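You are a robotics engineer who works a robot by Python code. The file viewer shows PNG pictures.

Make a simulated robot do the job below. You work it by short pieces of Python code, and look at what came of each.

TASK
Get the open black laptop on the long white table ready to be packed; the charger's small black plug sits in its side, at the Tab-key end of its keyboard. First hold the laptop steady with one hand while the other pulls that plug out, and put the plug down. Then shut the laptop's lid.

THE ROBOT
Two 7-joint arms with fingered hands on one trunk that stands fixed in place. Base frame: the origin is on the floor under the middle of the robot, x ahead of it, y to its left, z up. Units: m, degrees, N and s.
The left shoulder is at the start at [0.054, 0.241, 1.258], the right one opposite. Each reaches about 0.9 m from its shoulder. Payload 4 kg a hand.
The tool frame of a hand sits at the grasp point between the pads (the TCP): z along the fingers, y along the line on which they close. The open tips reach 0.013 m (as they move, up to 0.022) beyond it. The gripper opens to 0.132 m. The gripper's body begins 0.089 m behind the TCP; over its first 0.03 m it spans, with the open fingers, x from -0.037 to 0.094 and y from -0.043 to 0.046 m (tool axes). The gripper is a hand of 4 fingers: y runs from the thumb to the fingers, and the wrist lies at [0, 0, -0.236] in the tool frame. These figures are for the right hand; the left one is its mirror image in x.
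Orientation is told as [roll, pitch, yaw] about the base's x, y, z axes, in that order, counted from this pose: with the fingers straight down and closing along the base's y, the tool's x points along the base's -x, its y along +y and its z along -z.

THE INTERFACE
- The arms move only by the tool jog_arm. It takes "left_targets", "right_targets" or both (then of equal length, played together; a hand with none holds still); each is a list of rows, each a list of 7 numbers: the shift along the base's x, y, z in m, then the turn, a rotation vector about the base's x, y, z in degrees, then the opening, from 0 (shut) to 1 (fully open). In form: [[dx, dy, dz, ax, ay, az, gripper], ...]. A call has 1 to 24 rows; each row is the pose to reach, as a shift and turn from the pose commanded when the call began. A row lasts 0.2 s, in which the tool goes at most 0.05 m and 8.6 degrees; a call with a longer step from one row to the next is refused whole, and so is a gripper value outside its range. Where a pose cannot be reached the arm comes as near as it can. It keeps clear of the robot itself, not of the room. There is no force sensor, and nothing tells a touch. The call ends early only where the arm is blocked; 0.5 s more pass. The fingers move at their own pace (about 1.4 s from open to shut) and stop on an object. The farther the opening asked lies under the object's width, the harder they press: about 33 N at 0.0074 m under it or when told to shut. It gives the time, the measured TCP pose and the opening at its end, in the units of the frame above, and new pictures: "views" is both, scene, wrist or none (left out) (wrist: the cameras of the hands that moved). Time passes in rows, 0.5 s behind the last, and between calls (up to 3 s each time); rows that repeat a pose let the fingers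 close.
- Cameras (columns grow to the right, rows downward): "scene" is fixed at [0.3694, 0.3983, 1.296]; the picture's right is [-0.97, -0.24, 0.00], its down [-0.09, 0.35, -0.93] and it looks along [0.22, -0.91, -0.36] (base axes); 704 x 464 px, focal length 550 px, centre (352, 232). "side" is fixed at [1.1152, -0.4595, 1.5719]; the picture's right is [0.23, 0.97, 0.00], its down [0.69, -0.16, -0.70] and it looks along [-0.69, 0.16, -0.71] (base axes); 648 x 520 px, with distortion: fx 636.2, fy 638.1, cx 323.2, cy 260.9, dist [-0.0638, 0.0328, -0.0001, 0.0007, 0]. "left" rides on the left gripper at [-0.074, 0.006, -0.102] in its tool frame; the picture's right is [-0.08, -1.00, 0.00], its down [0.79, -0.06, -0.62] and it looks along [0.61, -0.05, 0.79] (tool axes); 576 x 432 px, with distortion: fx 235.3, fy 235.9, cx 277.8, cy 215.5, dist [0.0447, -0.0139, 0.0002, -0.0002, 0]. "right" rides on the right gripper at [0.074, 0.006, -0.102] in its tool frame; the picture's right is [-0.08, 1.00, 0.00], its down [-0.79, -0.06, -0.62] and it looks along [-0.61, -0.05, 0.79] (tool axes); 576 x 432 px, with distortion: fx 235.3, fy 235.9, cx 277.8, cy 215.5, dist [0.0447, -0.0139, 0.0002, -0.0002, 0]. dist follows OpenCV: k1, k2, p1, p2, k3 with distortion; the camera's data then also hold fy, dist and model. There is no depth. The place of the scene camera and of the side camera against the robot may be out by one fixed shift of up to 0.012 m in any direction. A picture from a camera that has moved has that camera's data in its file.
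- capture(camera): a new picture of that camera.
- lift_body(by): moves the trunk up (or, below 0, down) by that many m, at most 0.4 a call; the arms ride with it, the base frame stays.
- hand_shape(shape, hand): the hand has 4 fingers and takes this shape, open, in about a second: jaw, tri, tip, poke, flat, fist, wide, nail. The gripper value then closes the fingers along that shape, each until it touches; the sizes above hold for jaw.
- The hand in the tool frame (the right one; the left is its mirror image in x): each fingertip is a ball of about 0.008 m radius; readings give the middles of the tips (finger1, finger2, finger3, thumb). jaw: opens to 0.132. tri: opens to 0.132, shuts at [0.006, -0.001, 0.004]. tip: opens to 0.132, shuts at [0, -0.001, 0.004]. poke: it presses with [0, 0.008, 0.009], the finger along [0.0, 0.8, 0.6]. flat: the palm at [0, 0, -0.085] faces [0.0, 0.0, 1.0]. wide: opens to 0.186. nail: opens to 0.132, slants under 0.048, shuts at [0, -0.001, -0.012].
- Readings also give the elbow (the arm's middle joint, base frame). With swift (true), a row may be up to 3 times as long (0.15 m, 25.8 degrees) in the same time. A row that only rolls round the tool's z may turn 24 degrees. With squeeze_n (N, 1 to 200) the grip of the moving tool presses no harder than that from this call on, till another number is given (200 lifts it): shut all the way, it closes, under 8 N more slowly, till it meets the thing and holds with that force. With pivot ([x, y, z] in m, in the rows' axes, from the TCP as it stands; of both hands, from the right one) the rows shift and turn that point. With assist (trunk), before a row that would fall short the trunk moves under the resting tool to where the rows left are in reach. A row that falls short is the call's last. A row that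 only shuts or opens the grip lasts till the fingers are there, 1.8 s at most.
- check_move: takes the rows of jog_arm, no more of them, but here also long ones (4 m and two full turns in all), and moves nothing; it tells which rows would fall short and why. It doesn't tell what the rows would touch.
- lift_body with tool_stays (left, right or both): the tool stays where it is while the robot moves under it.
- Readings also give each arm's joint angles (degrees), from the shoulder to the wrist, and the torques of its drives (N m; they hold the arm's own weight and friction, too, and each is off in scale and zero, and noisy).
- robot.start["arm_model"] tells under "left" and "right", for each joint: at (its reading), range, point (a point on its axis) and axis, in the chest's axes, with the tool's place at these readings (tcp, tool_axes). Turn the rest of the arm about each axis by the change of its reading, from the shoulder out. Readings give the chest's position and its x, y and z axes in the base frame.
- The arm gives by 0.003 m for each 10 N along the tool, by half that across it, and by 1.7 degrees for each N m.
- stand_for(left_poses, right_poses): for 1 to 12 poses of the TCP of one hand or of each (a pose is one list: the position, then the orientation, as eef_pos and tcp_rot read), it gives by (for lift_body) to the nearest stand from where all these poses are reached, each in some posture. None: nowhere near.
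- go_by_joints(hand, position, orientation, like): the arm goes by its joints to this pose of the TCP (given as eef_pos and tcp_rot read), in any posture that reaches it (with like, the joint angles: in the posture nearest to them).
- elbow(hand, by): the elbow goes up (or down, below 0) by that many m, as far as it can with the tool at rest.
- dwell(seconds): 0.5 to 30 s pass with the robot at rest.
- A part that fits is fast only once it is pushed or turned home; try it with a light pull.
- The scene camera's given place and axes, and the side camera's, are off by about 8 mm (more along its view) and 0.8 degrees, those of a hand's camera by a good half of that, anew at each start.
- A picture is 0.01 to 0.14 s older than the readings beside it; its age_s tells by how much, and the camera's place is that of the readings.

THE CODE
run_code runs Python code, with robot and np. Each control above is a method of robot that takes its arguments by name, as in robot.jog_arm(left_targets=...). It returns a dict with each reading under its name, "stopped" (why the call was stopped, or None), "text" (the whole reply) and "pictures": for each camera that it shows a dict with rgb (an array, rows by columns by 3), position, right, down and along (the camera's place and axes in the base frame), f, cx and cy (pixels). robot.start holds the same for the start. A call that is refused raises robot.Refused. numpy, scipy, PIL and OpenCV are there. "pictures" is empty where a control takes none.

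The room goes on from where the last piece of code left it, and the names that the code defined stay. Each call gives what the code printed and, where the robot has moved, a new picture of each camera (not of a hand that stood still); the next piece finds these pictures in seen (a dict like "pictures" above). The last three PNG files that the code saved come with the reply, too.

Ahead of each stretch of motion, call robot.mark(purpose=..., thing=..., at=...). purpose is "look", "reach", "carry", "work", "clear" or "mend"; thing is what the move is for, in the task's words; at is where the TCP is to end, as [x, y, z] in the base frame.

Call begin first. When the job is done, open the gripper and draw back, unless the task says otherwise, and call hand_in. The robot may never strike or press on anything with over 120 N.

Request:
begin()

```text
The code runs in /workdir/runs/start0.
t: 0.0
left_eef_pos: [0.4572, -0.0544, 1.1639]
left_tcp_rot: [0.0, 0.0, 0.1]
left_gripper_width: 0.1316
left_shape: jaw
left_fingertips: [[-0.0225, 0.0736, 0.0053], [0.0002, 0.0743, 0.0039], [0.0226, 0.0735, 0.0048], [-0.0004, -0.0766, 0.0039]]
left_joint angles: [125.7, 4.4, 70.9, 87.4, 126.2, 78.3, -16.7]
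left_joint torques: [17.41, 3.05, 2.47, -2.47, -0.08, 0.27, -0.08]
left_elbow: [0.3442, 0.2384, 1.4462]
right_eef_pos: [0.3193, -0.3923, 1.1043]
right_tcp_rot: [0.0, 0.0, 0.1]
right_gripper_width: 0.1321
right_shape: jaw
right_fingertips: [[0.0232, 0.0734, 0.0054], [-0.0007, 0.0736, 0.0048], [-0.0227, 0.0744, 0.0047], [-0.0005, -0.0751, 0.0044]]
right_joint angles: [152.8, -16.5, -45.9, 133.4, -135.0, 46.5, 16.4]
right_joint torques: [10.84, -0.77, -2.86, -4.59, 0.01, 0.01, 0.01]
right_elbow: [0.2322, -0.1643, 1.5447]
trunk travel left (down, up): [-0.269, 0.082]
chest position: [0.034, -0.0006, 1.2589]
chest axes: [[0.9999, 0.0, -0.0164], [0.0, 1.0, 0.0], [0.0164, 0.0, 0.9999]]
at 0 s; pictures: scene, right, left, side
```

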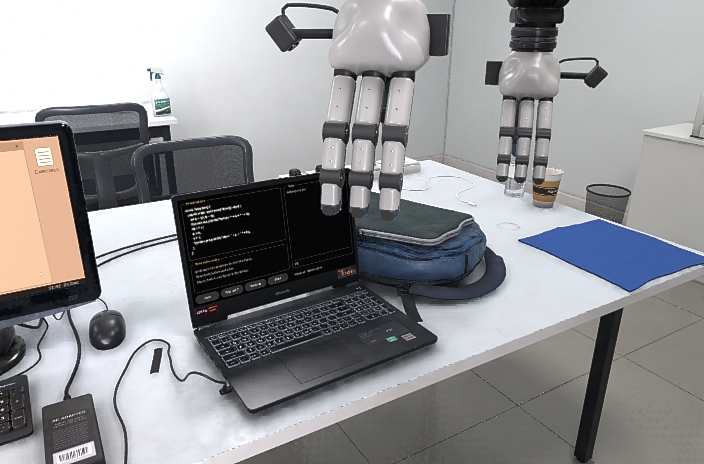

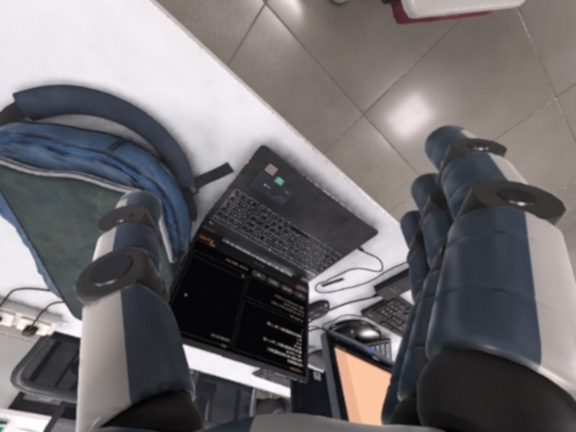

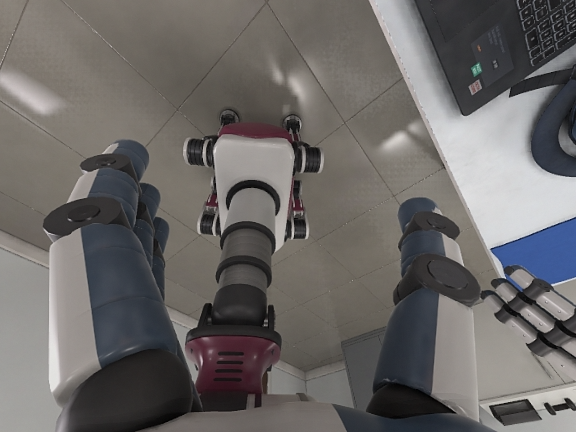

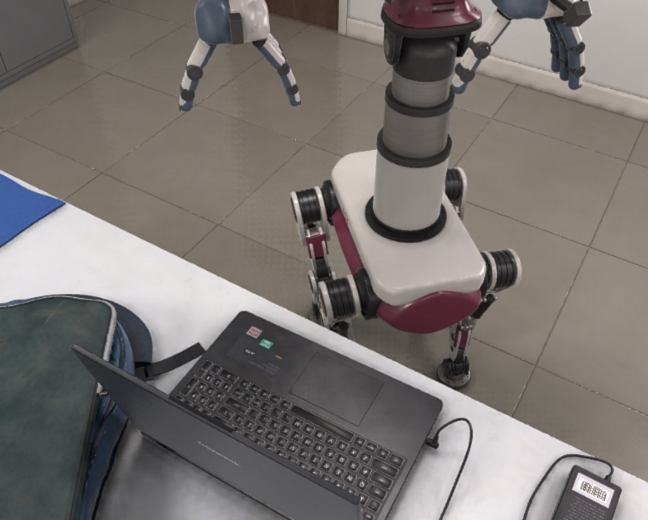

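```python
import numpy as np, cv2
from PIL import Image
S=robot.start
print(S.keys())
for k,p in S['pictures'].items():
    print(k,{a:(b if a!='rgb' else b.shape) for a,b in p.items()})
print(S['arm_model'])
print(S['text'])
def crop(p,box,s,name):
    im=Image.fromarray(p['rgb']).crop(box); im=im.resize((im.width*s,im.height*s),Image.BICUBIC); im.save(name)
P0=S['pictures']
crop(P0['scene'],(160,310,320,430),6,'a.png')
crop(P0['side'],(380,370,520,490),7,'b.png')
crop(P0['right'],(280,200,420,330),7,'c.png')
```

```text
dict_keys(['stopped', 'text', 't', 'left_eef_pos', 'left_tcp_rot', 'left_gripper_width', 'left_shape', 'left_fingertips', 'left_joint angles', 'left_joint torques', 'left_elbow', 'right_eef_pos', 'right_tcp_rot', 'right_gripper_width', 'right_shape', 'right_fingertips', 'right_joint angles', 'right_joint torques', 'right_elbow', 'trunk travel left (down, up)', 'chest position', 'chest axes', 'pictures', 'arm_model'])
scene {'position': array([0.3694, 0.3983, 1.296 ]), 'right': array([-0.9718, -0.2358,  0.    ]), 'down': array([-0.0859,  0.354 , -0.9313]), 'along': array([ 0.2196, -0.905 , -0.3643]), 'f': 549.6, 'cx': 352.0, 'cy': 232.0, 'age_s': 0.018, 'rgb': (464, 704, 3)}
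right {'position': array([ 0.2471, -0.3859,  1.2055]), 'right': array([ 0.0777,  0.997 , -0.0012]), 'down': array([ 0.7854, -0.0604,  0.616 ]), 'along': array([ 0.6141, -0.0487, -0.7878]), 'f': 235.3, 'cx': 277.8, 'cy': 215.5, 'fy': 235.9, 'dist': array([ 0.0447, -0.0139,  0.0002, -0.0002,  0.    ]), 'model': 'radial', 'age_s': 0.044, 'rgb': (432, 576, 3)}
left {'position': array([ 0.532 , -0.0485,  1.264 ]), 'right': array([ 0.0782, -0.9969, -0.0015]), 'down': array([-0.7857, -0.0626,  0.6154]), 'along': array([-0.6136, -0.047 , -0.7882]), 'f': 235.3, 'cx': 277.8, 'cy': 215.5, 'fy': 235.9, 'dist': array([ 0.0447, -0.0139,  0.0002, -0.0002,  0.    ]), 'model': 'radial', 'age_s': 0.019, 'rgb': (432, 576, 3)}
side {'position': array([ 1.1152, -0.4595,  1.5719]), 'right': array([0.2289, 0.9735, 0.    ]), 'down': array([ 0.6917, -0.1626, -0.7037]), 'along': array([-0.685 ,  0.161 , -0.7105]), 'f': 636.2, 'cx': 323.2, 'cy': 260.9, 'fy': 638.1, 'dist': array([-0.0638,  0.0328, -0.0001,  0.0007,  0.    ]), 'model': 'radial', 'age_s': 0.039, 'rgb': (520, 648, 3)}
{'left': {'at': [125.7, 4.38, 70.88, 87.4, 126.15, 78.33, -16.73], 'range': [[-66.0, 170.0], [-23.0, 147.0], [-147.0, 147.0], [2.0, 144.0], [-164.0, 164.0], [-115.0, 115.0], [-172.0, 172.0]], 'point': [[0.02, 0.1702, 0.0], [0.02, 0.2412, 0.0], [0.1034, 0.249, 0.0599], [0.3055, 0.2387, 0.1929], [0.3588, 0.1473, 0.1909], [0.4204, -0.0547, 0.1484], [0.4213, -0.0547, 0.0934]], 'axis': [[0.0, -1.0, 0.0], [-0.5835, 0.0, 0.8121], [-0.8097, -0.0764, -0.5818], [0.531, 0.3265, -0.7819], [-0.2862, 0.9377, 0.1973], [0.9573, 0.2887, 0.0162], [-0.0169, 0.0001, 0.9999]], 'slides': [False, False, False, False, False, False, False], 'tcp': [0.4244, -0.0547, -0.0879], 'tool_axes': [[-0.9999, -0.0009, -0.0169], [-0.0009, 1.0, -0.0001], [0.0169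, -0.0001, -0.9999]]}, 'right': {'at': [152.78, -16.55, -45.93, 133.39, -134.98, 46.52, 16.45], 'range': [[-66.0, 170.0], [-23.0, 147.0], [-147.0, 147.0], [2.0, 144.0], [-164.0, 164.0], [-115.0, 115.0], [-172.0, 172.0]], 'point': [[0.02, -0.1702, 0.0], [0.02, -0.2412, 0.0], [0.0651, -0.2119, 0.0878], [0.1921, -0.1644, 0.2884], [0.2386, -0.2431, 0.235], [0.2852, -0.3931, 0.0876], [0.2861, -0.3931, 0.0326]], 'axis': [[0.0, -1.0, 0.0], [0.8893, 0.0, -0.4573], [0.4384, 0.2848, 0.8525], [0.5484, 0.6667, -0.5048], [0.2162, -0.6962, -0.6846], [0.959, 0.2829, 0.0152], [0.016, -0.0003, -0.9999]], 'slides': [False, False, False, False, False, False, False], 'tcp': [0.289, -0.3931, -0.1488], 'tool_axes': [[-0.9999, 0.0002, -0.016], [0.0002, 1.0, -0.0003], [0.016, -0.0003, -0.9999]]}}
t: 0.0
left_eef_pos: [0.4572, -0.0544, 1.1639]
left_tcp_rot: [0.0, 0.0, 0.1]
left_gripper_width: 0.1316
left_shape: jaw
left_fingertips: [[-0.0225, 0.0736, 0.0053], [0.0002, 0.0743, 0.0039], [0.0226, 0.0735, 0.0048], [-0.0004, -0.0766, 0.0039]]
left_joint angles: [125.7, 4.4, 70.9, 87.4, 126.2, 78.3, -16.7]
left_joint torques: [17.41, 3.05, 2.47, -2.47, -0.08, 0.27, -0.08]
left_elbow: [0.3442, 0.2384, 1.4462]
right_eef_pos: [0.3193, -0.3923, 1.1043]
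right_tcp_rot: [0.0, 0.0, 0.1]
right_gripper_width: 0.1321
right_shape: jaw
right_fingertips: [[0.0232, 0.0734, 0.0054], [-0.0007, 0.0736, 0.0048], [-0.0227, 0.0744, 0.0047], [-0.0005, -0.0751, 0.0044]]
right_joint angles: [152.8, -16.5, -45.9, 133.4, -135.0, 46.5, 16.4]
right_joint torques: [10.84, -0.77, -2.86, -4.59, 0.01, 0.01, 0.01]
right_elbow: [0.2322, -0.1643, 1.5447]
trunk travel left (down, up): [-0.269, 0.082]
chest position: [0.034, -0.0006, 1.2589]
chest axes: [[0.9999, 0.0, -0.0164], [0.0, 1.0, 0.0], [0.0164, 0.0, 0.9999]]
at 0 s; pictures: a.png, b.png, c.png
```

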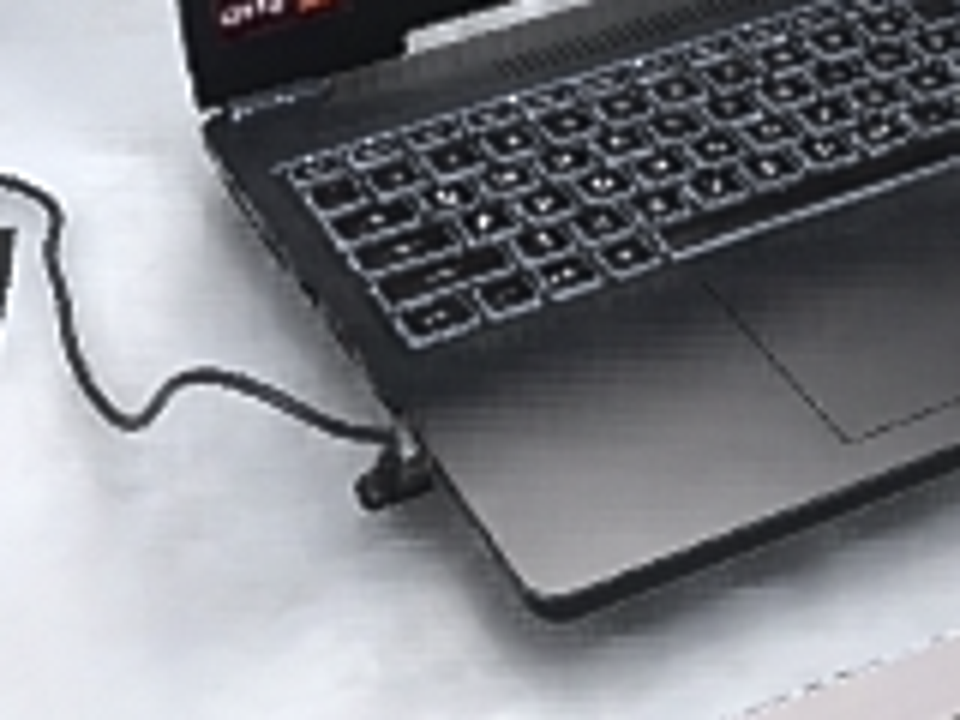

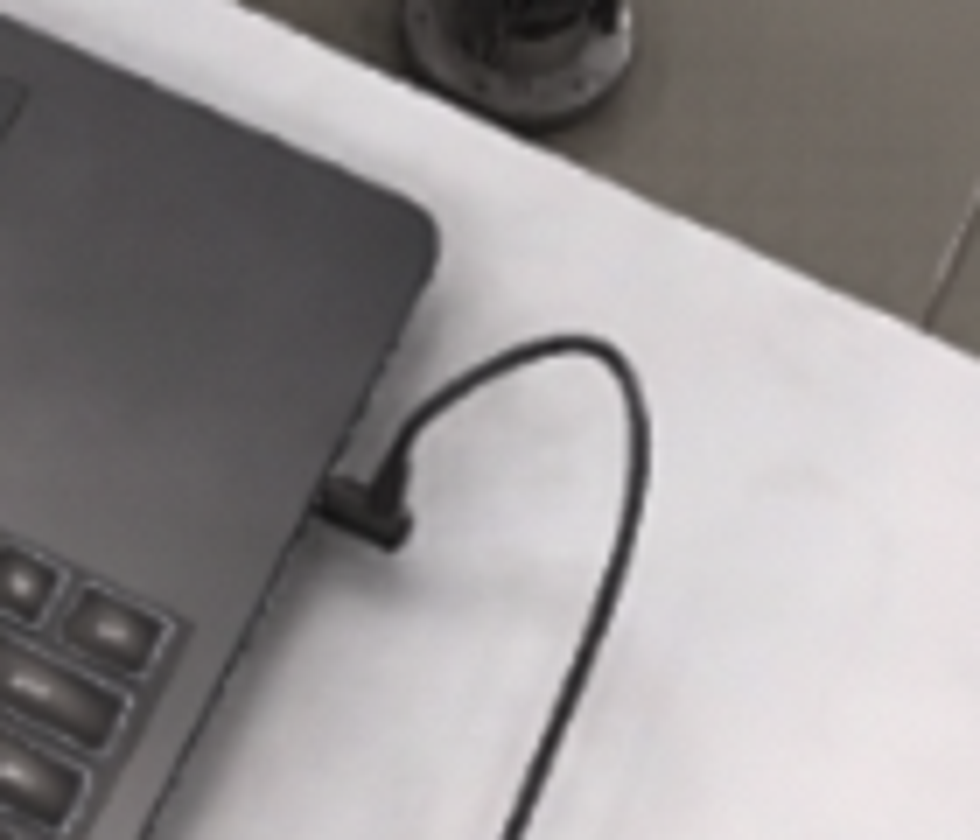

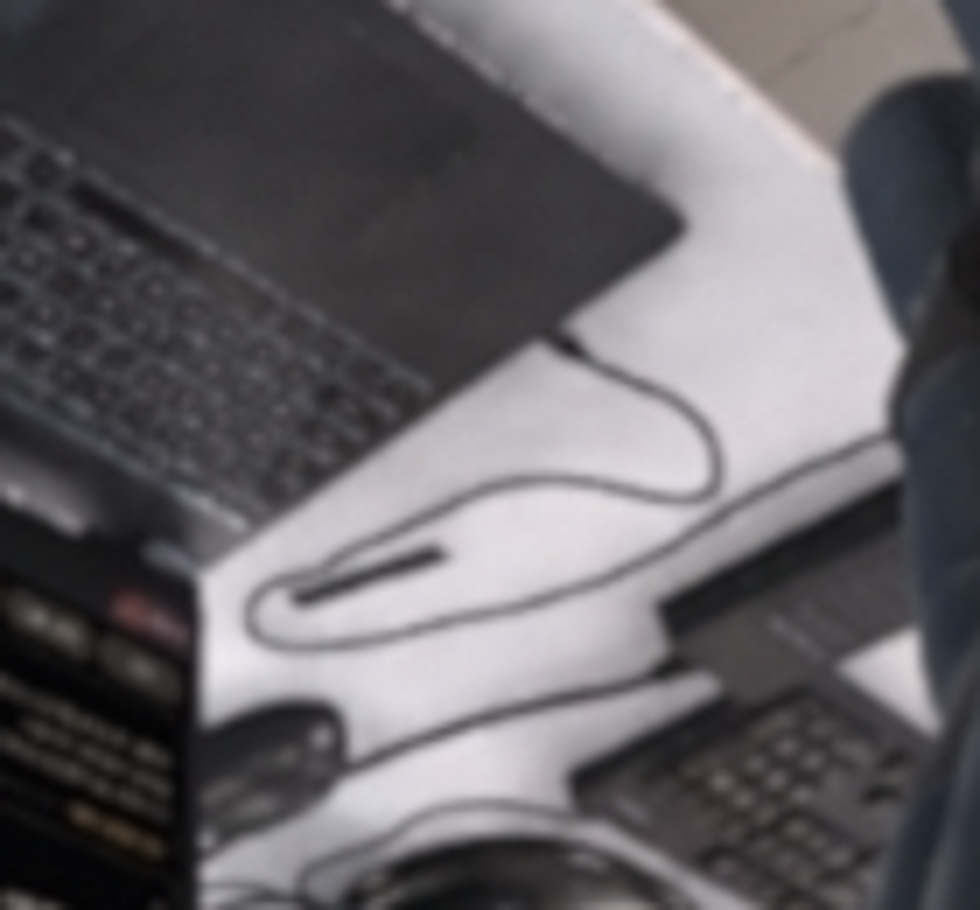

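```python
def ray(p,uv):
    K=np.array([[p['f'],0,p['cx']],[0,p.get('fy',p['f']),p['cy']],[0,0,1.]])
    d=np.array(p.get('dist',np.zeros(5)),float)
    n=cv2.undistortPoints(np.array([[uv]],float),K,d)[0,0]
    v=n[0]*np.array(p['right'])+n[1]*np.array(p['down'])+np.array(p['along'])
    return np.array(p['position'],float),v/np.linalg.norm(v)
def proj(p,X):
    X=np.atleast_2d(np.array(X,float))
    K=np.array([[p['f'],0,p['cx']],[0,p.get('fy',p['f']),p['cy']],[0,0,1.]])
    d=np.array(p.get('dist',np.zeros(5)),float)
    R=np.array([p['right'],p['down'],p['along']])
    Y=(X-p['position'])@R.T
    return cv2.projectPoints(Y,np.zeros(3),np.zeros(3),K,d)[0][:,0]
def tri(*obs):
    A=np.zeros((3,3));b=np.zeros(3)
    for p,uv in obs:
        o,v=ray(p,uv);M=np.eye(3)-np.outer(v,v);A+=M;b+=M@o
    X=np.linalg.solve(A,b)
    return X,[np.round(proj(p,X)[0]-uv,1) for p,uv in obs]
def onz(p,uv,z):
    o,v=ray(p,uv);return o+v*(z-o[2])/v[2]
from PIL import ImageDraw
def crop(p,box,s,name,pts=None,grid=0,gamma=1):
    a=p['rgb']
    if gamma!=1: a=(255*(a/255.)**gamma).astype(np.uint8)
    im=Image.fromarray(a).crop(box); im=im.resize((im.width*s,im.height*s),Image.BICUBIC)
    d=ImageDraw.Draw(im)
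    if grid:
        for x in range(-(-box[0]//grid)*grid,box[2],grid):
            X=(x-box[0]+.5)*s; d.line([(X,0),(X,8)],fill='red'); d.text((X+2,8),str(x),fill='red')
            for y in range(-(-box[1]//grid)*grid,box[3],grid):
                Y=(y-box[1]+.5)*s; d.ellipse([X-1,Y-1,X+1,Y+1],fill='red')
        for y in range(-(-box[1]//grid)*grid,box[3],grid):
            Y=(y-box[1]+.5)*s; d.line([(0,Y),(8,Y)],fill='red'); d.text((10,Y-5),str(y),fill='red')
    if pts is not None:
        for u,v in pts:
            X=(u-box[0]+.5)*s;Y=(v-box[1]+.5)*s
            d.ellipse([X-3,Y-3,X+3,Y+3],outline='lime')
    im.save(name)
crop(P0['scene'],(150,150,460,430),4,'a.png',grid=20,gamma=.7)
crop(P0['side'],(50,290,490,520),3,'b.png',grid=20,gamma=.7)
crop(P0['right'],(150,130,400,400),4,'c.png',grid=20,gamma=.7)
```

```text
at 0 s; pictures: a.png, b.png, c.png
```

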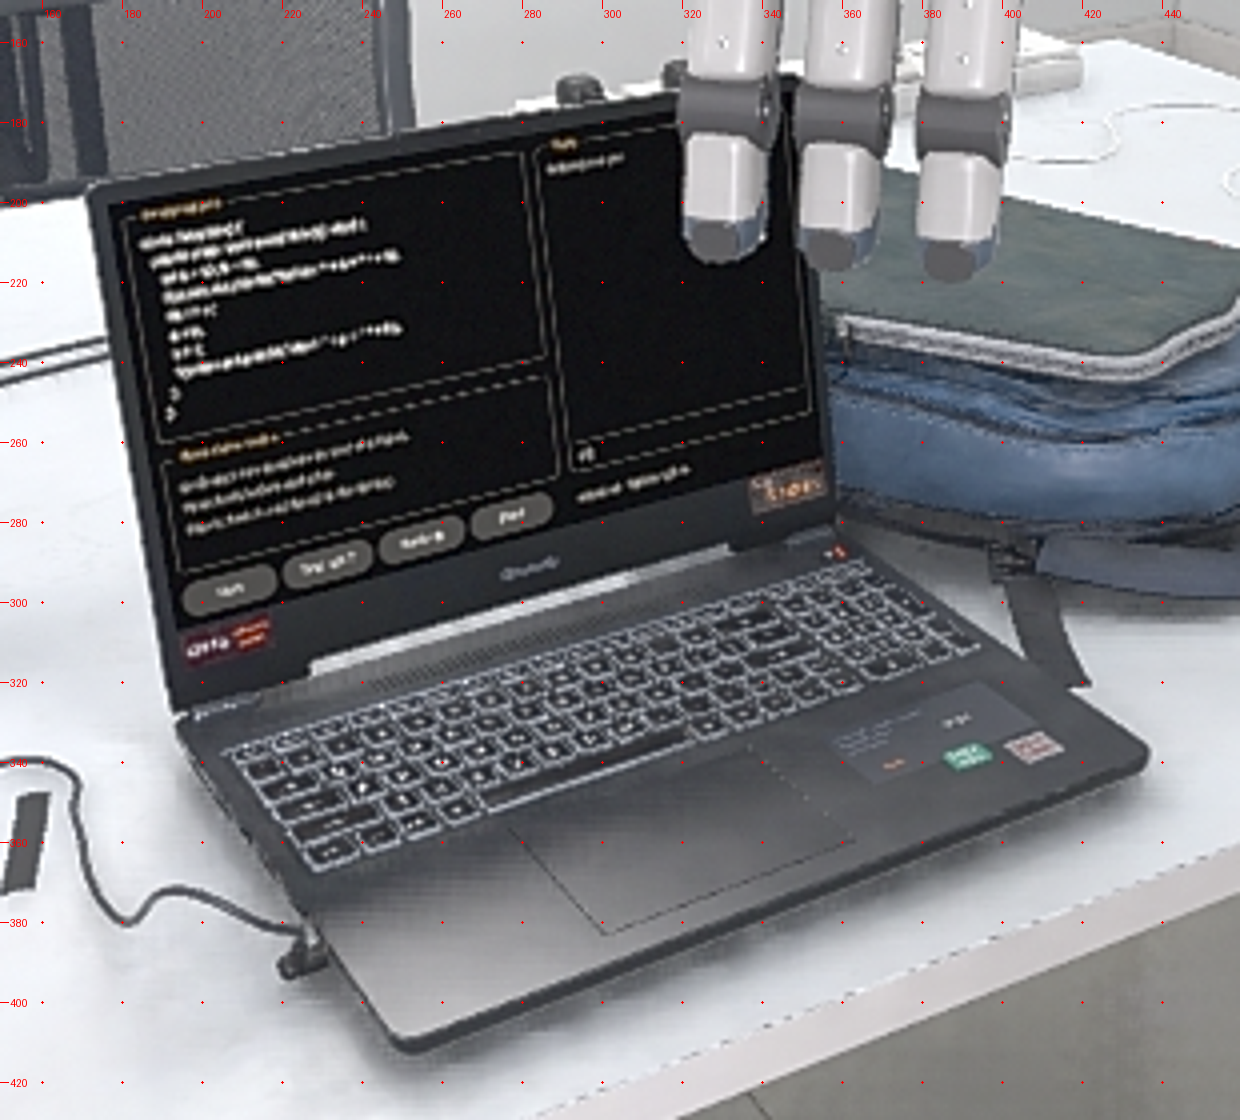

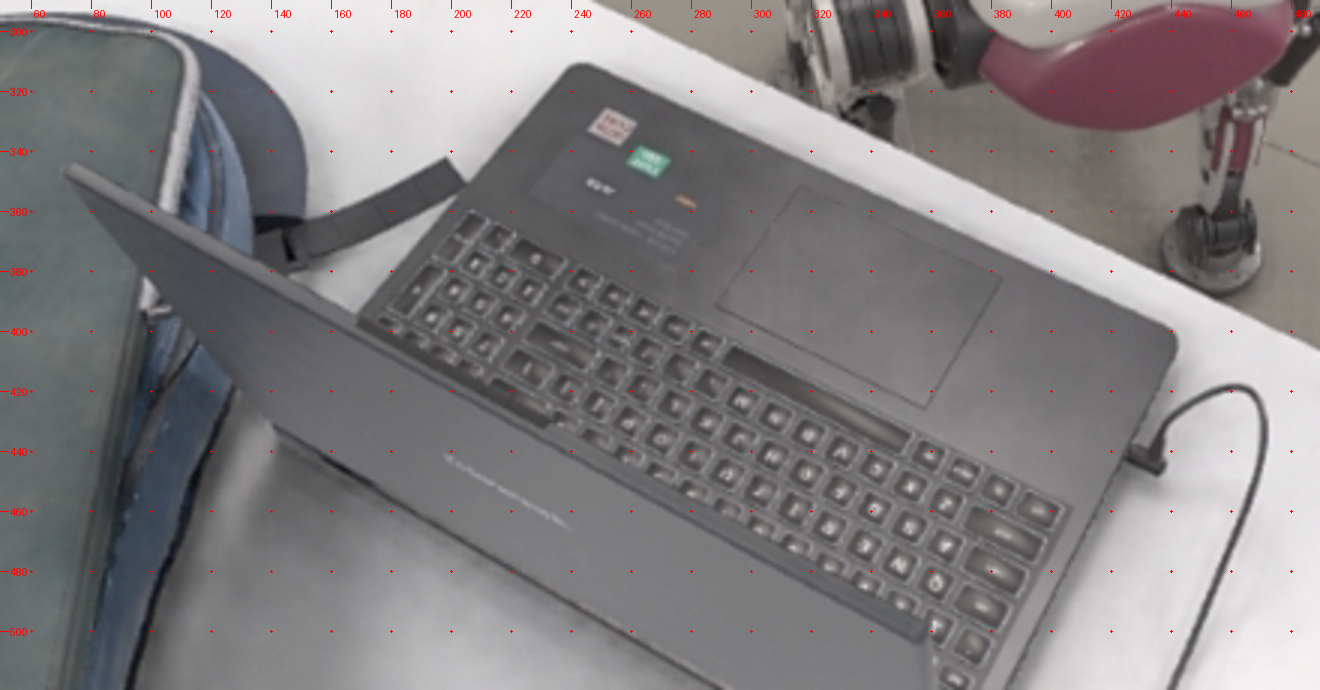

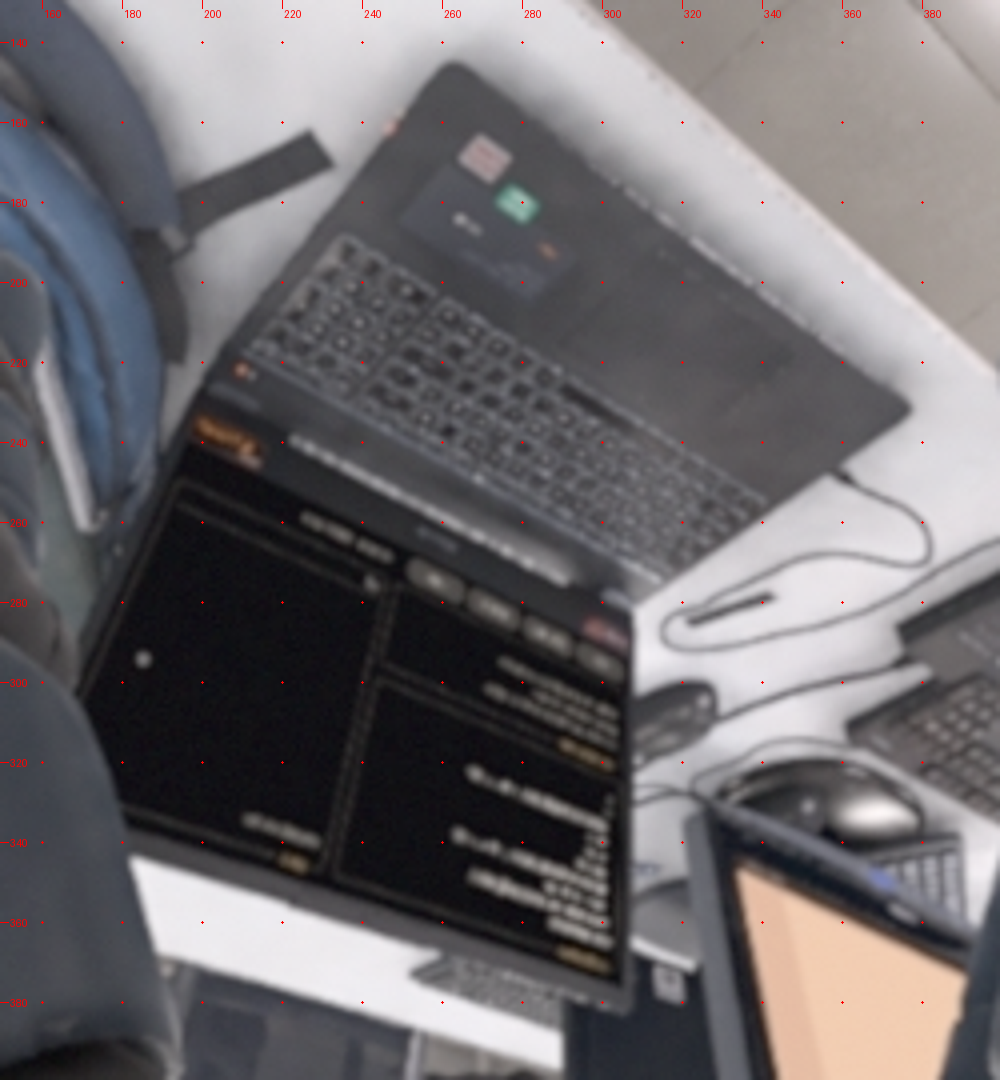

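```python
sc,sd,rc,lc=P0['scene'],P0['side'],P0['right'],P0['left']
pts={
'green':[(sc,(391.3,338.5)),(sd,(265.8,343.3)),(rc,(278.5,180.2)),(lc,(476.5,69))],
'pink':[(sc,(408,336)),(sd,(253.7,331.5)),(rc,(270.7,168.8)),(lc,(475.5,87))],
'orange':[(sc,(372.8,340.3)),(sd,(278,356.5)),(rc,(286,191.7))],
'tp_FL':[(sc,(300.5,383)),(sd,(383.3,382.3))],
'tp_FR':[(sc,(363,359.5)),(sd,(316,351.5))],
'tp_BL':[(sc,(276,355.5)),(sd,(358.3,425.5))],
'kb_FL':[(sc,(228,367.3)),(sd,(406.7,458.5)),(rc,(341.5,254))],
'kb_FR':[(sc,(395,311.5)),(sd,(205,358)),(rc,(235.5,187))],
'FL':[(sc,(250.5,409.5)),(sd,(441.5,400.5)),(rc,(377.5,231.5))],
'FR':[(sc,(436.5,337.5)),(sd,(242.5,310.3)),(rc,(262.5,144.5)),(lc,(465,115))],
'lidTL':[(sc,(172,196)),(sd,(358.5,501)),(rc,(306,382))],
'lidTR':[(sc,(348,168)),(sd,(73,345))],
'plug_end':[(sc,(221.5,391.5)),(sd,(437,445.5))],
'plug_in':[(sc,(231,388)),(sd,(426,440))],
'cord0':[(sc,(226,382.5)),(sd,(437.5,432)),(rc,(363,250))],
'hingeL':[(sc,(194,329)),(rc,(308,281))],
'hingeR':[(sc,(358.5,281)),(rc,(201,226))],
'strap':[(sc,(422,320.5)),(sd,(198,342)),(rc,(227,162))],
}
W={}
for k,o in pts.items():
    X,e=tri(*o);W[k]=X;print(k,np.round(X,4),e)
crop(lc,(380,0,576,200),5,'a.png',grid=20,gamma=.7)
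```

```text
green [ 0.4969 -0.4059  0.7721] [array([-1.1,  5.1]), array([ 0.7, -1.9]), array([-0.7,  2.2]), array([3. , 2.3])]
pink [ 0.4697 -0.4204  0.7723] [array([-0.9,  5.1]), array([ 1. , -1.8]), array([-1. ,  2.4]), array([2.6, 2.3])]
orange [ 0.5255 -0.3935  0.7745] [array([-0.3,  3.9]), array([-0.6, -3.1]), array([-1.5,  2.4])]
tp_FL [ 0.6117 -0.2529  0.7785] [array([-2.7,  1.5]), array([-2.2, -2.2])]
tp_FR [ 0.533  -0.3368  0.7772] [array([-2.1,  1.5]), array([-1.8, -2.1])]
tp_BL [ 0.6732 -0.309   0.7806] [array([-2.9,  1.6]), array([-2.7, -2.7])]
kb_FL [ 0.7321 -0.2569  0.7763] [array([-2.2,  5.5]), array([-3. , -4.6]), array([-1.1,  2.4])]
kb_FR [ 0.5047 -0.5018  0.7745] [array([-0.1,  3.1]), array([ 1. , -2.4]), array([-2.2,  2.1])]
FL [ 0.6576 -0.1768  0.775 ] [array([-1.1,  5. ]), array([-1.6, -3.5]), array([-1.4,  2.2])]
FR [ 0.4205 -0.4313  0.7698] [array([-0.4,  5.1]), array([ 1.1, -1.3]), array([-1.1,  3.2]), array([2.3, 2.6])]
lidTL [ 0.8731 -0.3744  1.014 ] [array([-5.1,  3.4]), array([-5.1, -7.9]), array([-1.2,  1.2])]
lidTR [ 0.6324 -0.635   1.0119] [array([-2. ,  1.9]), array([-2.6, -4.2])]
plug_end [ 0.7239 -0.211   0.7734] [array([-4.2,  1.8]), array([-3.8, -3. ])]
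plug_in [ 0.713  -0.2225  0.7735] [array([-3.6,  1.6]), array([-3.2, -2.6])]
cord0 [ 0.7097 -0.2066  0.7875] [array([-2. ,  6.2]), array([-3.5, -4.2]), array([-0.9,  2.8])]
hingeL [ 0.8303 -0.3441  0.7843] [array([1.7, 2.8]), array([-0.1,  2. ])]
hingeR [ 0.5943 -0.5941  0.787 ] [array([1. , 1.2]), array([-0.2,  1.3])]
strap [ 0.4551 -0.5117  0.756 ] [array([-0.5,  3.2]), array([ 0.2, -2.8]), array([-1.9,  2.1])]
at 0 s; pictures: a.png
```

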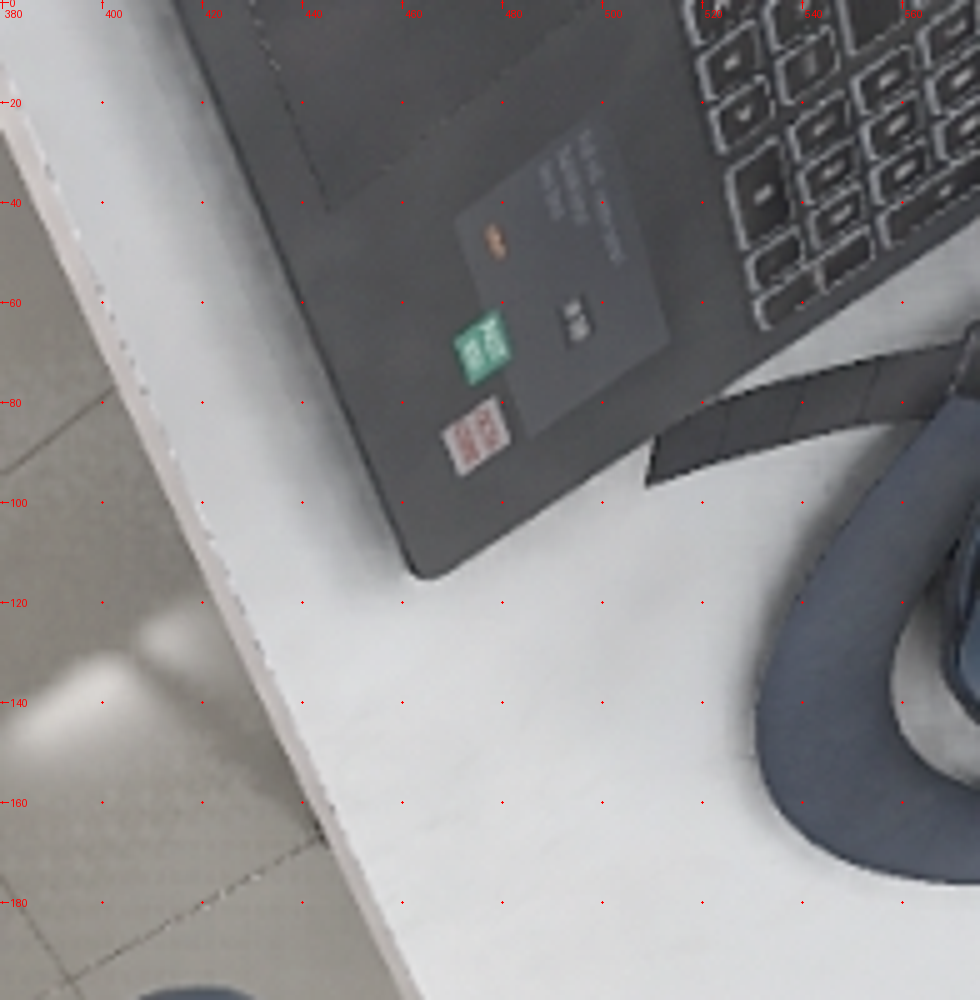

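```python
from scipy.spatial.transform import Rotation as Rot
R0=np.diag([-1.,1,-1])
def Rtool(rpy): return Rot.from_euler('xyz',rpy,degrees=True).as_matrix()@R0
def rpy_of(R): return Rot.from_matrix(R@R0.T).as_euler('xyz',degrees=True)
def tips(r,h): return np.array(r[h+'_eef_pos'])+np.array(r[h+'_fingertips'])@Rtool(r[h+'_tcp_rot']).T
TL,TR=tips(S,'left'),tips(S,'right')
print(TL,TR)
for p in (sc,sd): print(proj(p,TL),proj(p,TR))
crop(sc,(300,130,580,240),5,'a.png',pts=np.vstack([proj(sc,TL),proj(sc,TR)]),grid=20)
crop(sd,(160,30,320,130),7,'b.png',pts=np.vstack([proj(sd,TL),proj(sd,TR)]),grid=20)
crop(sd,(440,20,600,120),7,'c.png',pts=np.vstack([proj(sd,TL),proj(sd,TR)]),grid=20)
```

```text
[[ 0.47957151  0.01923916  1.1586    ]
 [ 0.45687032  0.01989954  1.16      ]
 [ 0.43447175  0.01906044  1.1591    ]
 [ 0.45773369 -0.13099919  1.16      ]] [[ 0.29597193 -0.3189406   1.0989    ]
 [ 0.31987154 -0.31869889  1.0995    ]
 [ 0.34187011 -0.31786049  1.0996    ]
 [ 0.31993107 -0.46739901  1.0999    ]]
[[328.71188465 211.33474301]
 [357.64450845 212.20469782]
 [387.33090912 215.34434418]
 [391.08278563 163.49242918]] [[539.53232907 182.06332237]
 [520.22778107 180.44528429]
 [502.65976023 179.43835369]
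 [516.22603578 154.1343135 ]]
[[573.08317798  83.73812996]
 [565.14430948  74.00516971]
 [556.13637169  66.42670753]
 [457.65469993  87.0523572 ]] [[288.35415014  83.73425948]
 [291.68915798  91.67004006]
 [295.31423628  99.47893402]
 [186.82722093 104.64363503]]
at 0 s; pictures: a.png, b.png, c.png
```

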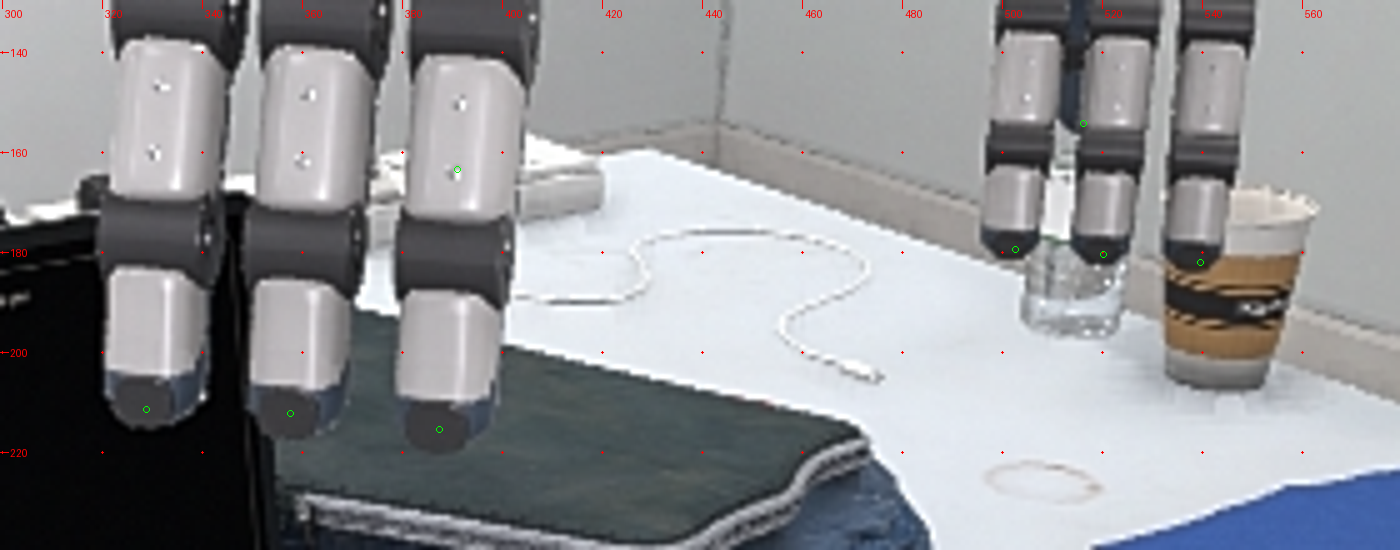

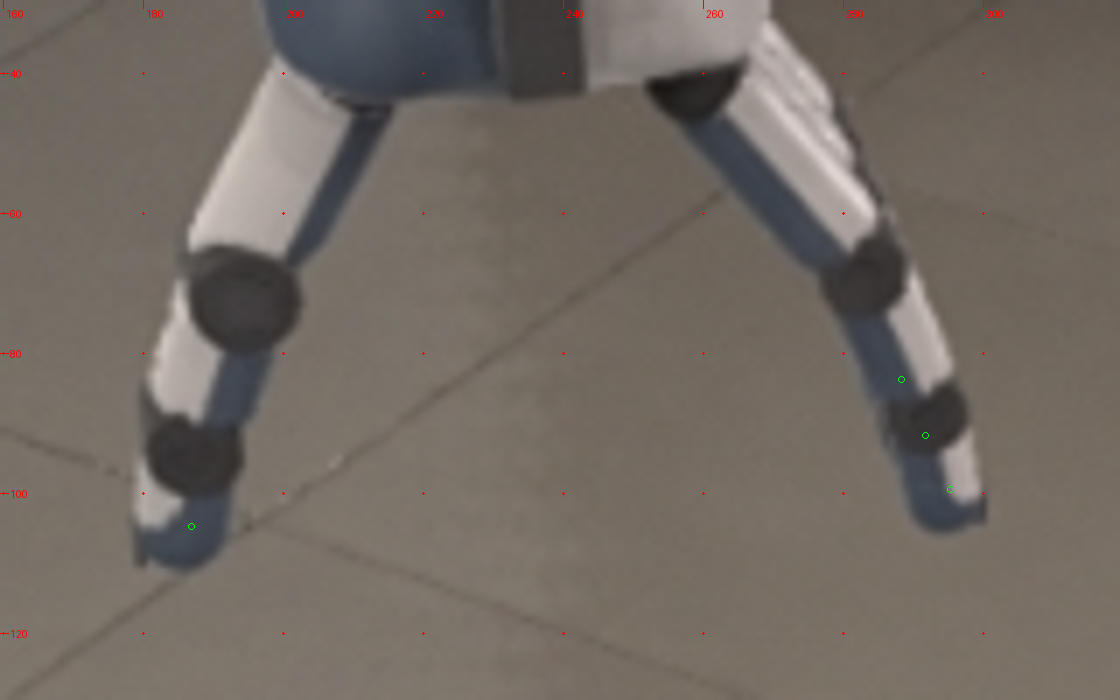

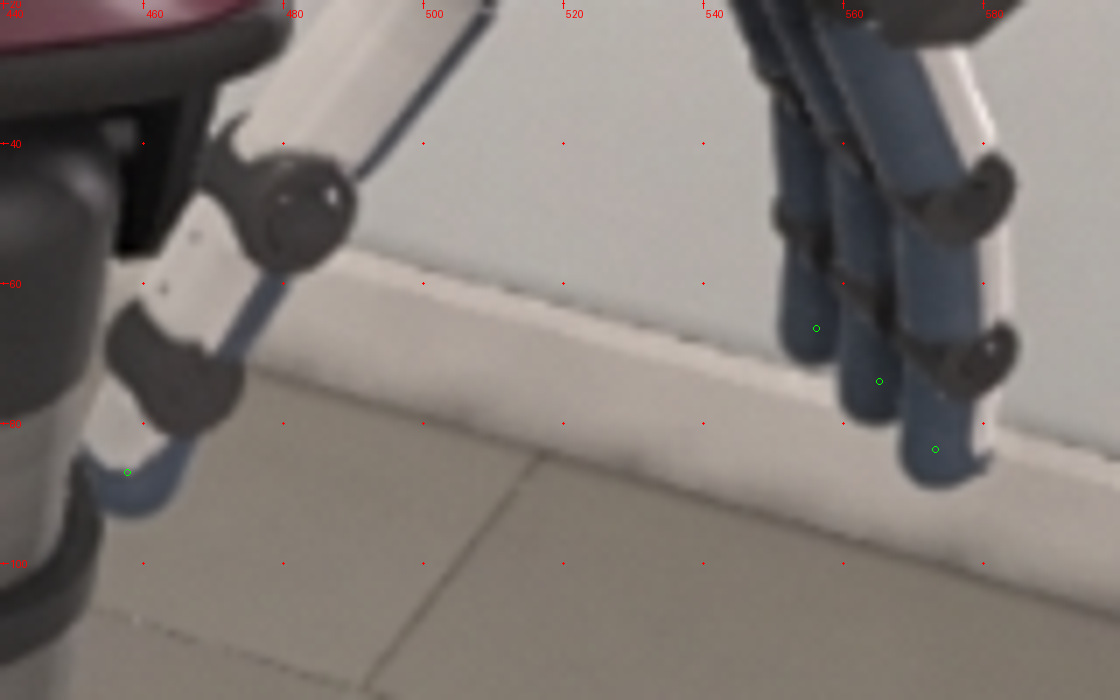

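```python
from scipy.optimize import least_squares
def corr(p,c):
    # c: shift (3) and rotation (3, rad) in the camera's own axes
    q=dict(p);R=np.array([p['right'],p['down'],p['along']],float).T
    U,_,Vt=np.linalg.svd(R);R=U@Vt
    q['position']=np.array(p['position'])+R@c[:3]
    R2=R@Rot.from_rotvec(c[3:]).as_matrix()
    q['right'],q['down'],q['along']=R2.T
    return q
PIC={'sc':('scene',sc),'sd':('side',sd),'rc':('right',rc),'lc':('left',lc)}
nm={id(sc):'sc',id(sd):'sd',id(rc):'rc',id(lc):'lc'}
OBS={k:[(nm[id(p)],uv) for p,uv in o] for k,o in pts.items()}
OBS['orange'].append(('lc',(478.5,47.8)));OBS['tp_FR'].append(('lc',(445.5,42)));OBS['kb_FR'].append(('lc',(532.3,66.3)))
OBS['strap'].append(('lc',(508.7,97)))
OBS['green'][3]=('lc',(476,69));OBS['pink'][3]=('lc',(474.8,86.7));OBS['FR'][3]=('lc',(464.5,115.3))
KN=[('sc',TL[0],(330.3,204.8)),('sc',TL[1],(359,206.8)),('sc',TL[2],(388.6,209.2)),
    ('sc',TR[0],(538.5,178)),('sc',TR[1],(520,177)),('sc',TR[2],(501.7,176)),('sc',TR[3],(515.5,151)),
    ('sd',TL[0],(573.3,83.3)),('sd',TL[1],(564.5,74.7)),('sd',TL[2],(555.7,66.5)),('sd',TL[3],(458,87)),
    ('sd',TR[2],(294.3,100)),('sd',TR[3],(186,105.2))]
SIG={'FL':2,'FR':2,'lidTL':2,'lidTR':2,'plug_end':1.5,'plug_in':1.5,'cord0':2,'hingeL':2,'hingeR':2}
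FLAT=['green','pink','orange']
def bundle(verbose=True,extra=None):
    cams=['scene','side','right','left'];keys=list(OBS)
    X0=np.array([W[k] if k in W else tri(*[(PIC[n][1],uv) for n,uv in OBS[k]])[0] for k in keys])
    def f(x):
        C=dict(zip(cams,x[:24].reshape(4,6)));X=x[24:].reshape(-1,3);r=[]
        Q={n:corr(p,C[c]) for n,(c,p) in PIC.items()}
        for c in cams:
            s=(0.008,0.008) if c in('scene','side') else (0.003,0.005)
            r+=list(C[c][:3]/s[0])+list(C[c][3:]/s[1])
        for k,Xk in zip(keys,X):
            for n,uv in OBS[k]: r+=list((proj(Q[n],Xk)[0]-uv)/(0.6*SIG.get(k,1)))
        for n,Xk,uv in KN: r+=list((proj(Q[n],Xk)[0]-uv)/1.0)
        if extra: r+=extra(dict(zip(keys,X)))
        return np.array(r)
    s=least_squares(f,np.r_[np.zeros(24),X0.ravel()],x_scale=0.01)
    C=dict(zip(cams,s.x[:24].reshape(4,6)));X=s.x[24:].reshape(-1,3)
    Q={n:corr(p,C[c]) for n,(c,p) in PIC.items()}
    cov=np.linalg.inv(s.jac.T@s.jac);sdv=np.sqrt(np.diag(cov))[24:].reshape(-1,3)
    for k,Xk in zip(keys,X): W[k]=Xk
    if verbose:
        for c in cams: print(c,np.round(C[c][:3]*1000,1),np.round(np.degrees(C[c][3:]),2))
        for k,Xk,e in zip(keys,X,sdv): print(k,np.round(Xk,4),np.round(e*1000,1),[tuple(np.round(proj(Q[n],Xk)[0]-uv,1).tolist()) for n,uv in OBS[k]])
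        print('cost',s.cost)
    return C,Q
CC,Q=bundle()
```

```text
scene [  1.    3.1 -15.9] [-0.3  -0.3  -0.29]
side [-7.  -0.9  4.2] [0.01 0.5  0.09]
right [-1.1  2.2  0. ] [-0.13 -0.04  0.1 ]
left [ 1.2  2.  -0.7] [-0.11  0.11  0.29]
green [ 0.4967 -0.4053  0.7699] [1.5 1.3 2. ] [(-0.0, -0.0), (-0.2, -0.0), (0.2, -0.1), (-0.0, -0.1)]
pink [ 0.4695 -0.4198  0.7702] [1.6 1.4 2. ] [(-0.1, 0.1), (0.0, 0.0), (-0.1, 0.2), (-0.0, 0.2)]
orange [ 0.5263 -0.3913  0.7701] [1.5 1.3 2. ] [(0.3, 0.1), (-0.0, -0.0), (0.1, -0.0), (0.1, -0.2)]
tp_FL [ 0.6096 -0.2473  0.7704] [1.6 1.4 2. ] [(0.2, -0.1), (0.1, 0.1)]
tp_FR [ 0.5303 -0.332   0.7698] [1.5 1.3 2. ] [(0.2, -0.0), (-0.0, -0.0), (-0.1, -0.2)]
tp_BL [ 0.6718 -0.3038  0.7725] [1.7 1.5 2.2] [(0.1, -0.1), (0.1, 0.1)]
kb_FL [ 0.735  -0.254   0.7718] [1.7 1.5 2.3] [(-0.3, 0.3), (-0.4, -0.2), (0.2, 0.4)]
kb_FR [ 0.506  -0.5003  0.7711] [1.6 1.5 2. ] [(0.3, -0.7), (0.8, 0.9), (-0.5, 0.3), (-0.1, 0.6)]
FL [ 0.6597 -0.1732  0.7695] [2.  1.8 2.5] [(0.3, -0.3), (0.5, 0.2), (-0.2, -0.3)]
FR [ 0.4198 -0.4307  0.768 ] [1.9 1.8 2.5] [(0.3, 0.2), (-0.1, 0.1), (-0.1, 0.7), (-0.3, 0.2)]
lidTL [ 0.8771 -0.3736  1.0119] [1.9 2.1 2.5] [(-1.4, -0.5), (-0.5, -0.4), (0.0, -1.1)]
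lidTR [ 0.6336 -0.6316  1.0088] [2.3 2.1 2.6] [(-0.2, 0.2), (-0.1, -0.1)]
plug_end [ 0.7228 -0.2047  0.7645] [1.9 1.8 2.5] [(-0.6, 0.2), (-0.4, -0.3)]
plug_in [ 0.7118 -0.2163  0.7647] [1.9 1.8 2.5] [(-0.0, 0.0), (-0.0, -0.0)]
cord0 [ 0.7126 -0.2033  0.7833] [2.  1.9 2.5] [(-0.3, 0.5), (-0.8, -0.2), (0.4, 0.8)]
hingeL [ 0.8443 -0.3444  0.7724] [3.8 3.8 4.1] [(0.1, 0.1), (-0.0, 0.2)]
hingeR [ 0.603  -0.6008  0.7744] [3.3 4.4 4.4] [(-0.3, -0.4), (0.1, -0.6)]
strap [ 0.455  -0.5095  0.7518] [1.6 1.6 2.1] [(0.0, 0.1), (0.1, -0.1), (0.1, -0.4), (0.4, -0.3)]
cost 17.79694714271053
at 0 s; pictures: none, as the robot has not moved
```

```python
ang=np.radians(47.0)
U=np.array([np.cos(ang),np.sin(ang),0]);V=np.array([np.sin(ang),-np.cos(ang),0]);Z=np.array([0,0,1.])
O=np.array([W['FL'][0],W['FL'][1],0])
def L(X): X=np.array(X)-O; return np.array([X@U,X@V,X[2]])
def B(u,v,z): return O+u*U+v*V+z*Z
for k in W: print(k,np.round(L(W[k]),4))
def frame(z,y):
    z=np.array(z,float);z/=np.linalg.norm(z);y=np.array(y,float);y-=z*(y@z);y/=np.linalg.norm(y)
    return np.array([np.cross(y,z),y,z]).T
pl=(W['plug_end']+W['plug_in'])/2
for sgn in (1,-1):
  for tv in (0,15,30,45):
    for tu in (-20,0,20,40):
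        Rm=Rot.from_rotvec(V*np.radians(-tu)).as_matrix()
        z=-Z*np.cos(np.radians(tv))+V*np.sin(np.radians(tv))
        z=z*np.cos(np.radians(tu))-U*np.sin(np.radians(tu))
        y=V*np.cos(np.radians(tv))+Z*np.sin(np.radians(tv))
        R=frame(z,sgn*y)
        r=robot.stand_for(left_poses=[list(pl)+list(rpy_of(R))])
        print(sgn,tv,tu,r if not isinstance(r,dict) else r['text'])
```

```text
green [-0.281   0.039   0.7699]
pink [-0.31    0.029   0.7702]
orange [-0.2505  0.0511  0.7701]
tp_FL [-0.0883  0.0139  0.7704]
tp_FR [-0.2044  0.0137  0.7698]
tp_BL [-0.0873  0.0979  0.7725]
kb_FL [-0.0078  0.1101  0.7718]
kb_FR [-0.344   0.1107  0.7711]
FL [0.     0.     0.7695]
FR [-3.52e-01  1.00e-04  7.68e-01]
lidTL [0.0017 0.2956 1.0119]
lidTR [-0.3531  0.2935  1.0088]
plug_end [0.02   0.0675 0.7645]
plug_in [0.004  0.0674 0.7647]
cord0 [0.0141 0.0592 0.7833]
hingeL [7.000e-04 2.517e-01 7.724e-01]
hingeR [-0.3514  0.2502  0.7744]
strap [-0.3855  0.0797  0.7518]
1 0 -20 by: None
1 0 0 by: None
1 0 20 by: None
1 0 40 by: None
1 15 -20 by: None
1 15 0 by: None
1 15 20 by: None
1 15 40 by: None
1 30 -20 by: None
1 30 0 by: -0.2
1 30 20 by: -0.2
1 30 40 by: None
1 45 -20 by: None
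1 45 0 by: -0.2
1 45 20 by: -0.2
1 45 40 by: None
-1 0 -20 by: None
-1 0 0 by: None
-1 0 20 by: None
-1 0 40 by: None
-1 15 -20 by: None
-1 15 0 by: None
-1 15 20 by: None
-1 15 40 by: None
-1 30 -20 by: None
-1 30 0 by: -0.2
-1 30 20 by: -0.2
-1 30 40 by: None
-1 45 -20 by: None
-1 45 0 by: -0.2
-1 45 20 by: -0.2
-1 45 40 by: None
at 0 s; pictures: scene, side
```

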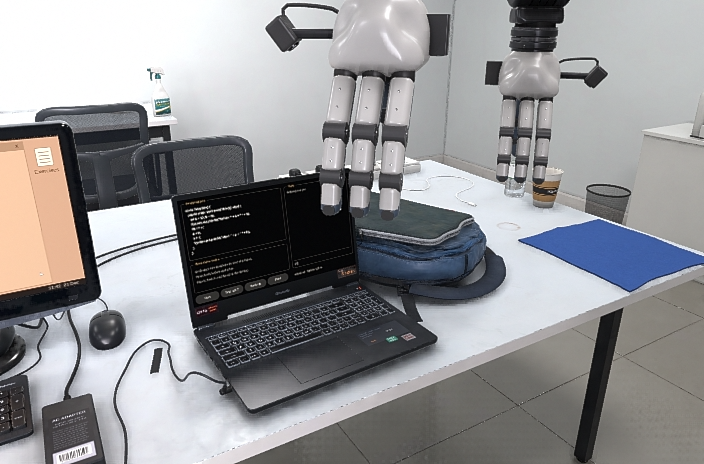

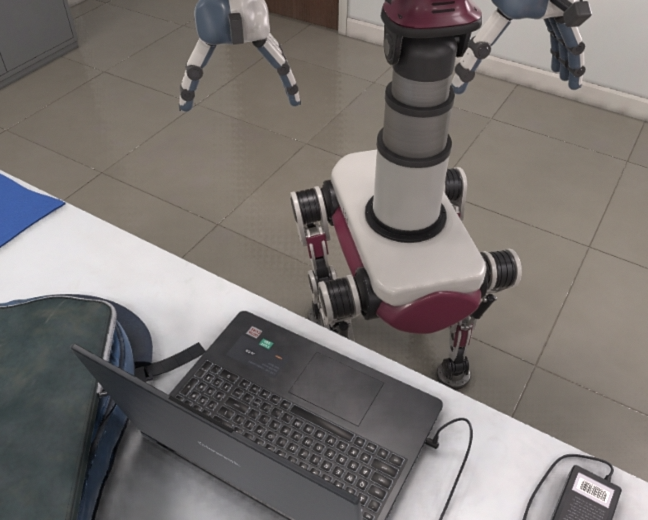

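```python
def Rg(tv,tu,sgn,roll=0):
    z=-Z*np.cos(np.radians(tv))+V*np.sin(np.radians(tv))
    z=z*np.cos(np.radians(tu))-U*np.sin(np.radians(tu))
    y=V*np.cos(np.radians(tv))+Z*np.sin(np.radians(tv))
    return frame(z,sgn*y)@Rot.from_euler('z',roll,degrees=True).as_matrix()
def sf(h,*poses):
    r=robot.stand_for(**{h+'_poses':[list(map(float,p))+list(map(float,rpy_of(R))) for p,R in poses]})
    return r['by']
print(robot.stand_for(left_poses=[list(pl)+list(rpy_of(Rg(30,0,1)))]))
for h in('left','right'):
  print(h)
  for tv in (0,10,18,21,24,27,30,35):
    print(tv,[sf(h,(pl,Rg(tv,tu,1))) for tu in (-20,-10,0,10,20,30)])
# reach along the line from the shoulder with straight down hand
for d in np.arange(0.6,0.8,0.02):
    print(round(d,2),[sf('left',(np.array([0.054+d,0.241,z]),R0)) for z in (0.5,0.6,0.765,0.9)])
```

```text
{'stopped': None, 'text': 'by: -0.2', 'by': -0.2, 'pictures': {}}
left
0 [None, None, None, None, None, None]
10 [None, None, None, None, None, None]
18 [None, None, None, None, None, None]
21 [None, None, None, None, None, None]
24 [None, None, None, None, None, None]
27 [None, None, None, -0.2, None, None]
30 [None, None, -0.2, -0.2, -0.2, None]
35 [None, -0.2, -0.2, -0.2, -0.2, None]
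right
0 [-0.2, -0.2, -0.2, -0.2, -0.2, None]
10 [-0.2, -0.2, -0.2, -0.2, -0.2, None]
18 [-0.2, -0.2, -0.2, -0.2, -0.2, -0.2]
21 [-0.2, -0.2, -0.2, -0.2, -0.2, -0.2]
24 [-0.2, -0.2, -0.2, -0.2, -0.2, -0.2]
27 [-0.1, -0.1, -0.2, -0.2, -0.2, None]
30 [-0.1, -0.2, -0.2, -0.2, -0.2, None]
35 [-0.1, -0.2, -0.1, None, None, None]
0.6 [-0.2, -0.2, -0.2, -0.2]
0.62 [-0.2, -0.2, -0.2, -0.2]
0.64 [-0.2, -0.2, -0.2, -0.2]
0.66 [None, -0.2, -0.2, -0.2]
0.68 [None, -0.2, -0.2, -0.2]
0.7 [None, -0.2, -0.2, -0.2]
0.72 [None, None, -0.2, -0.2]
0.74 [None, None, None, None]
0.76 [None, None, None, None]
0.78 [None, None, None, None]
0.8 [None, None, None, None]
at 0 s; pictures: scene, side
```

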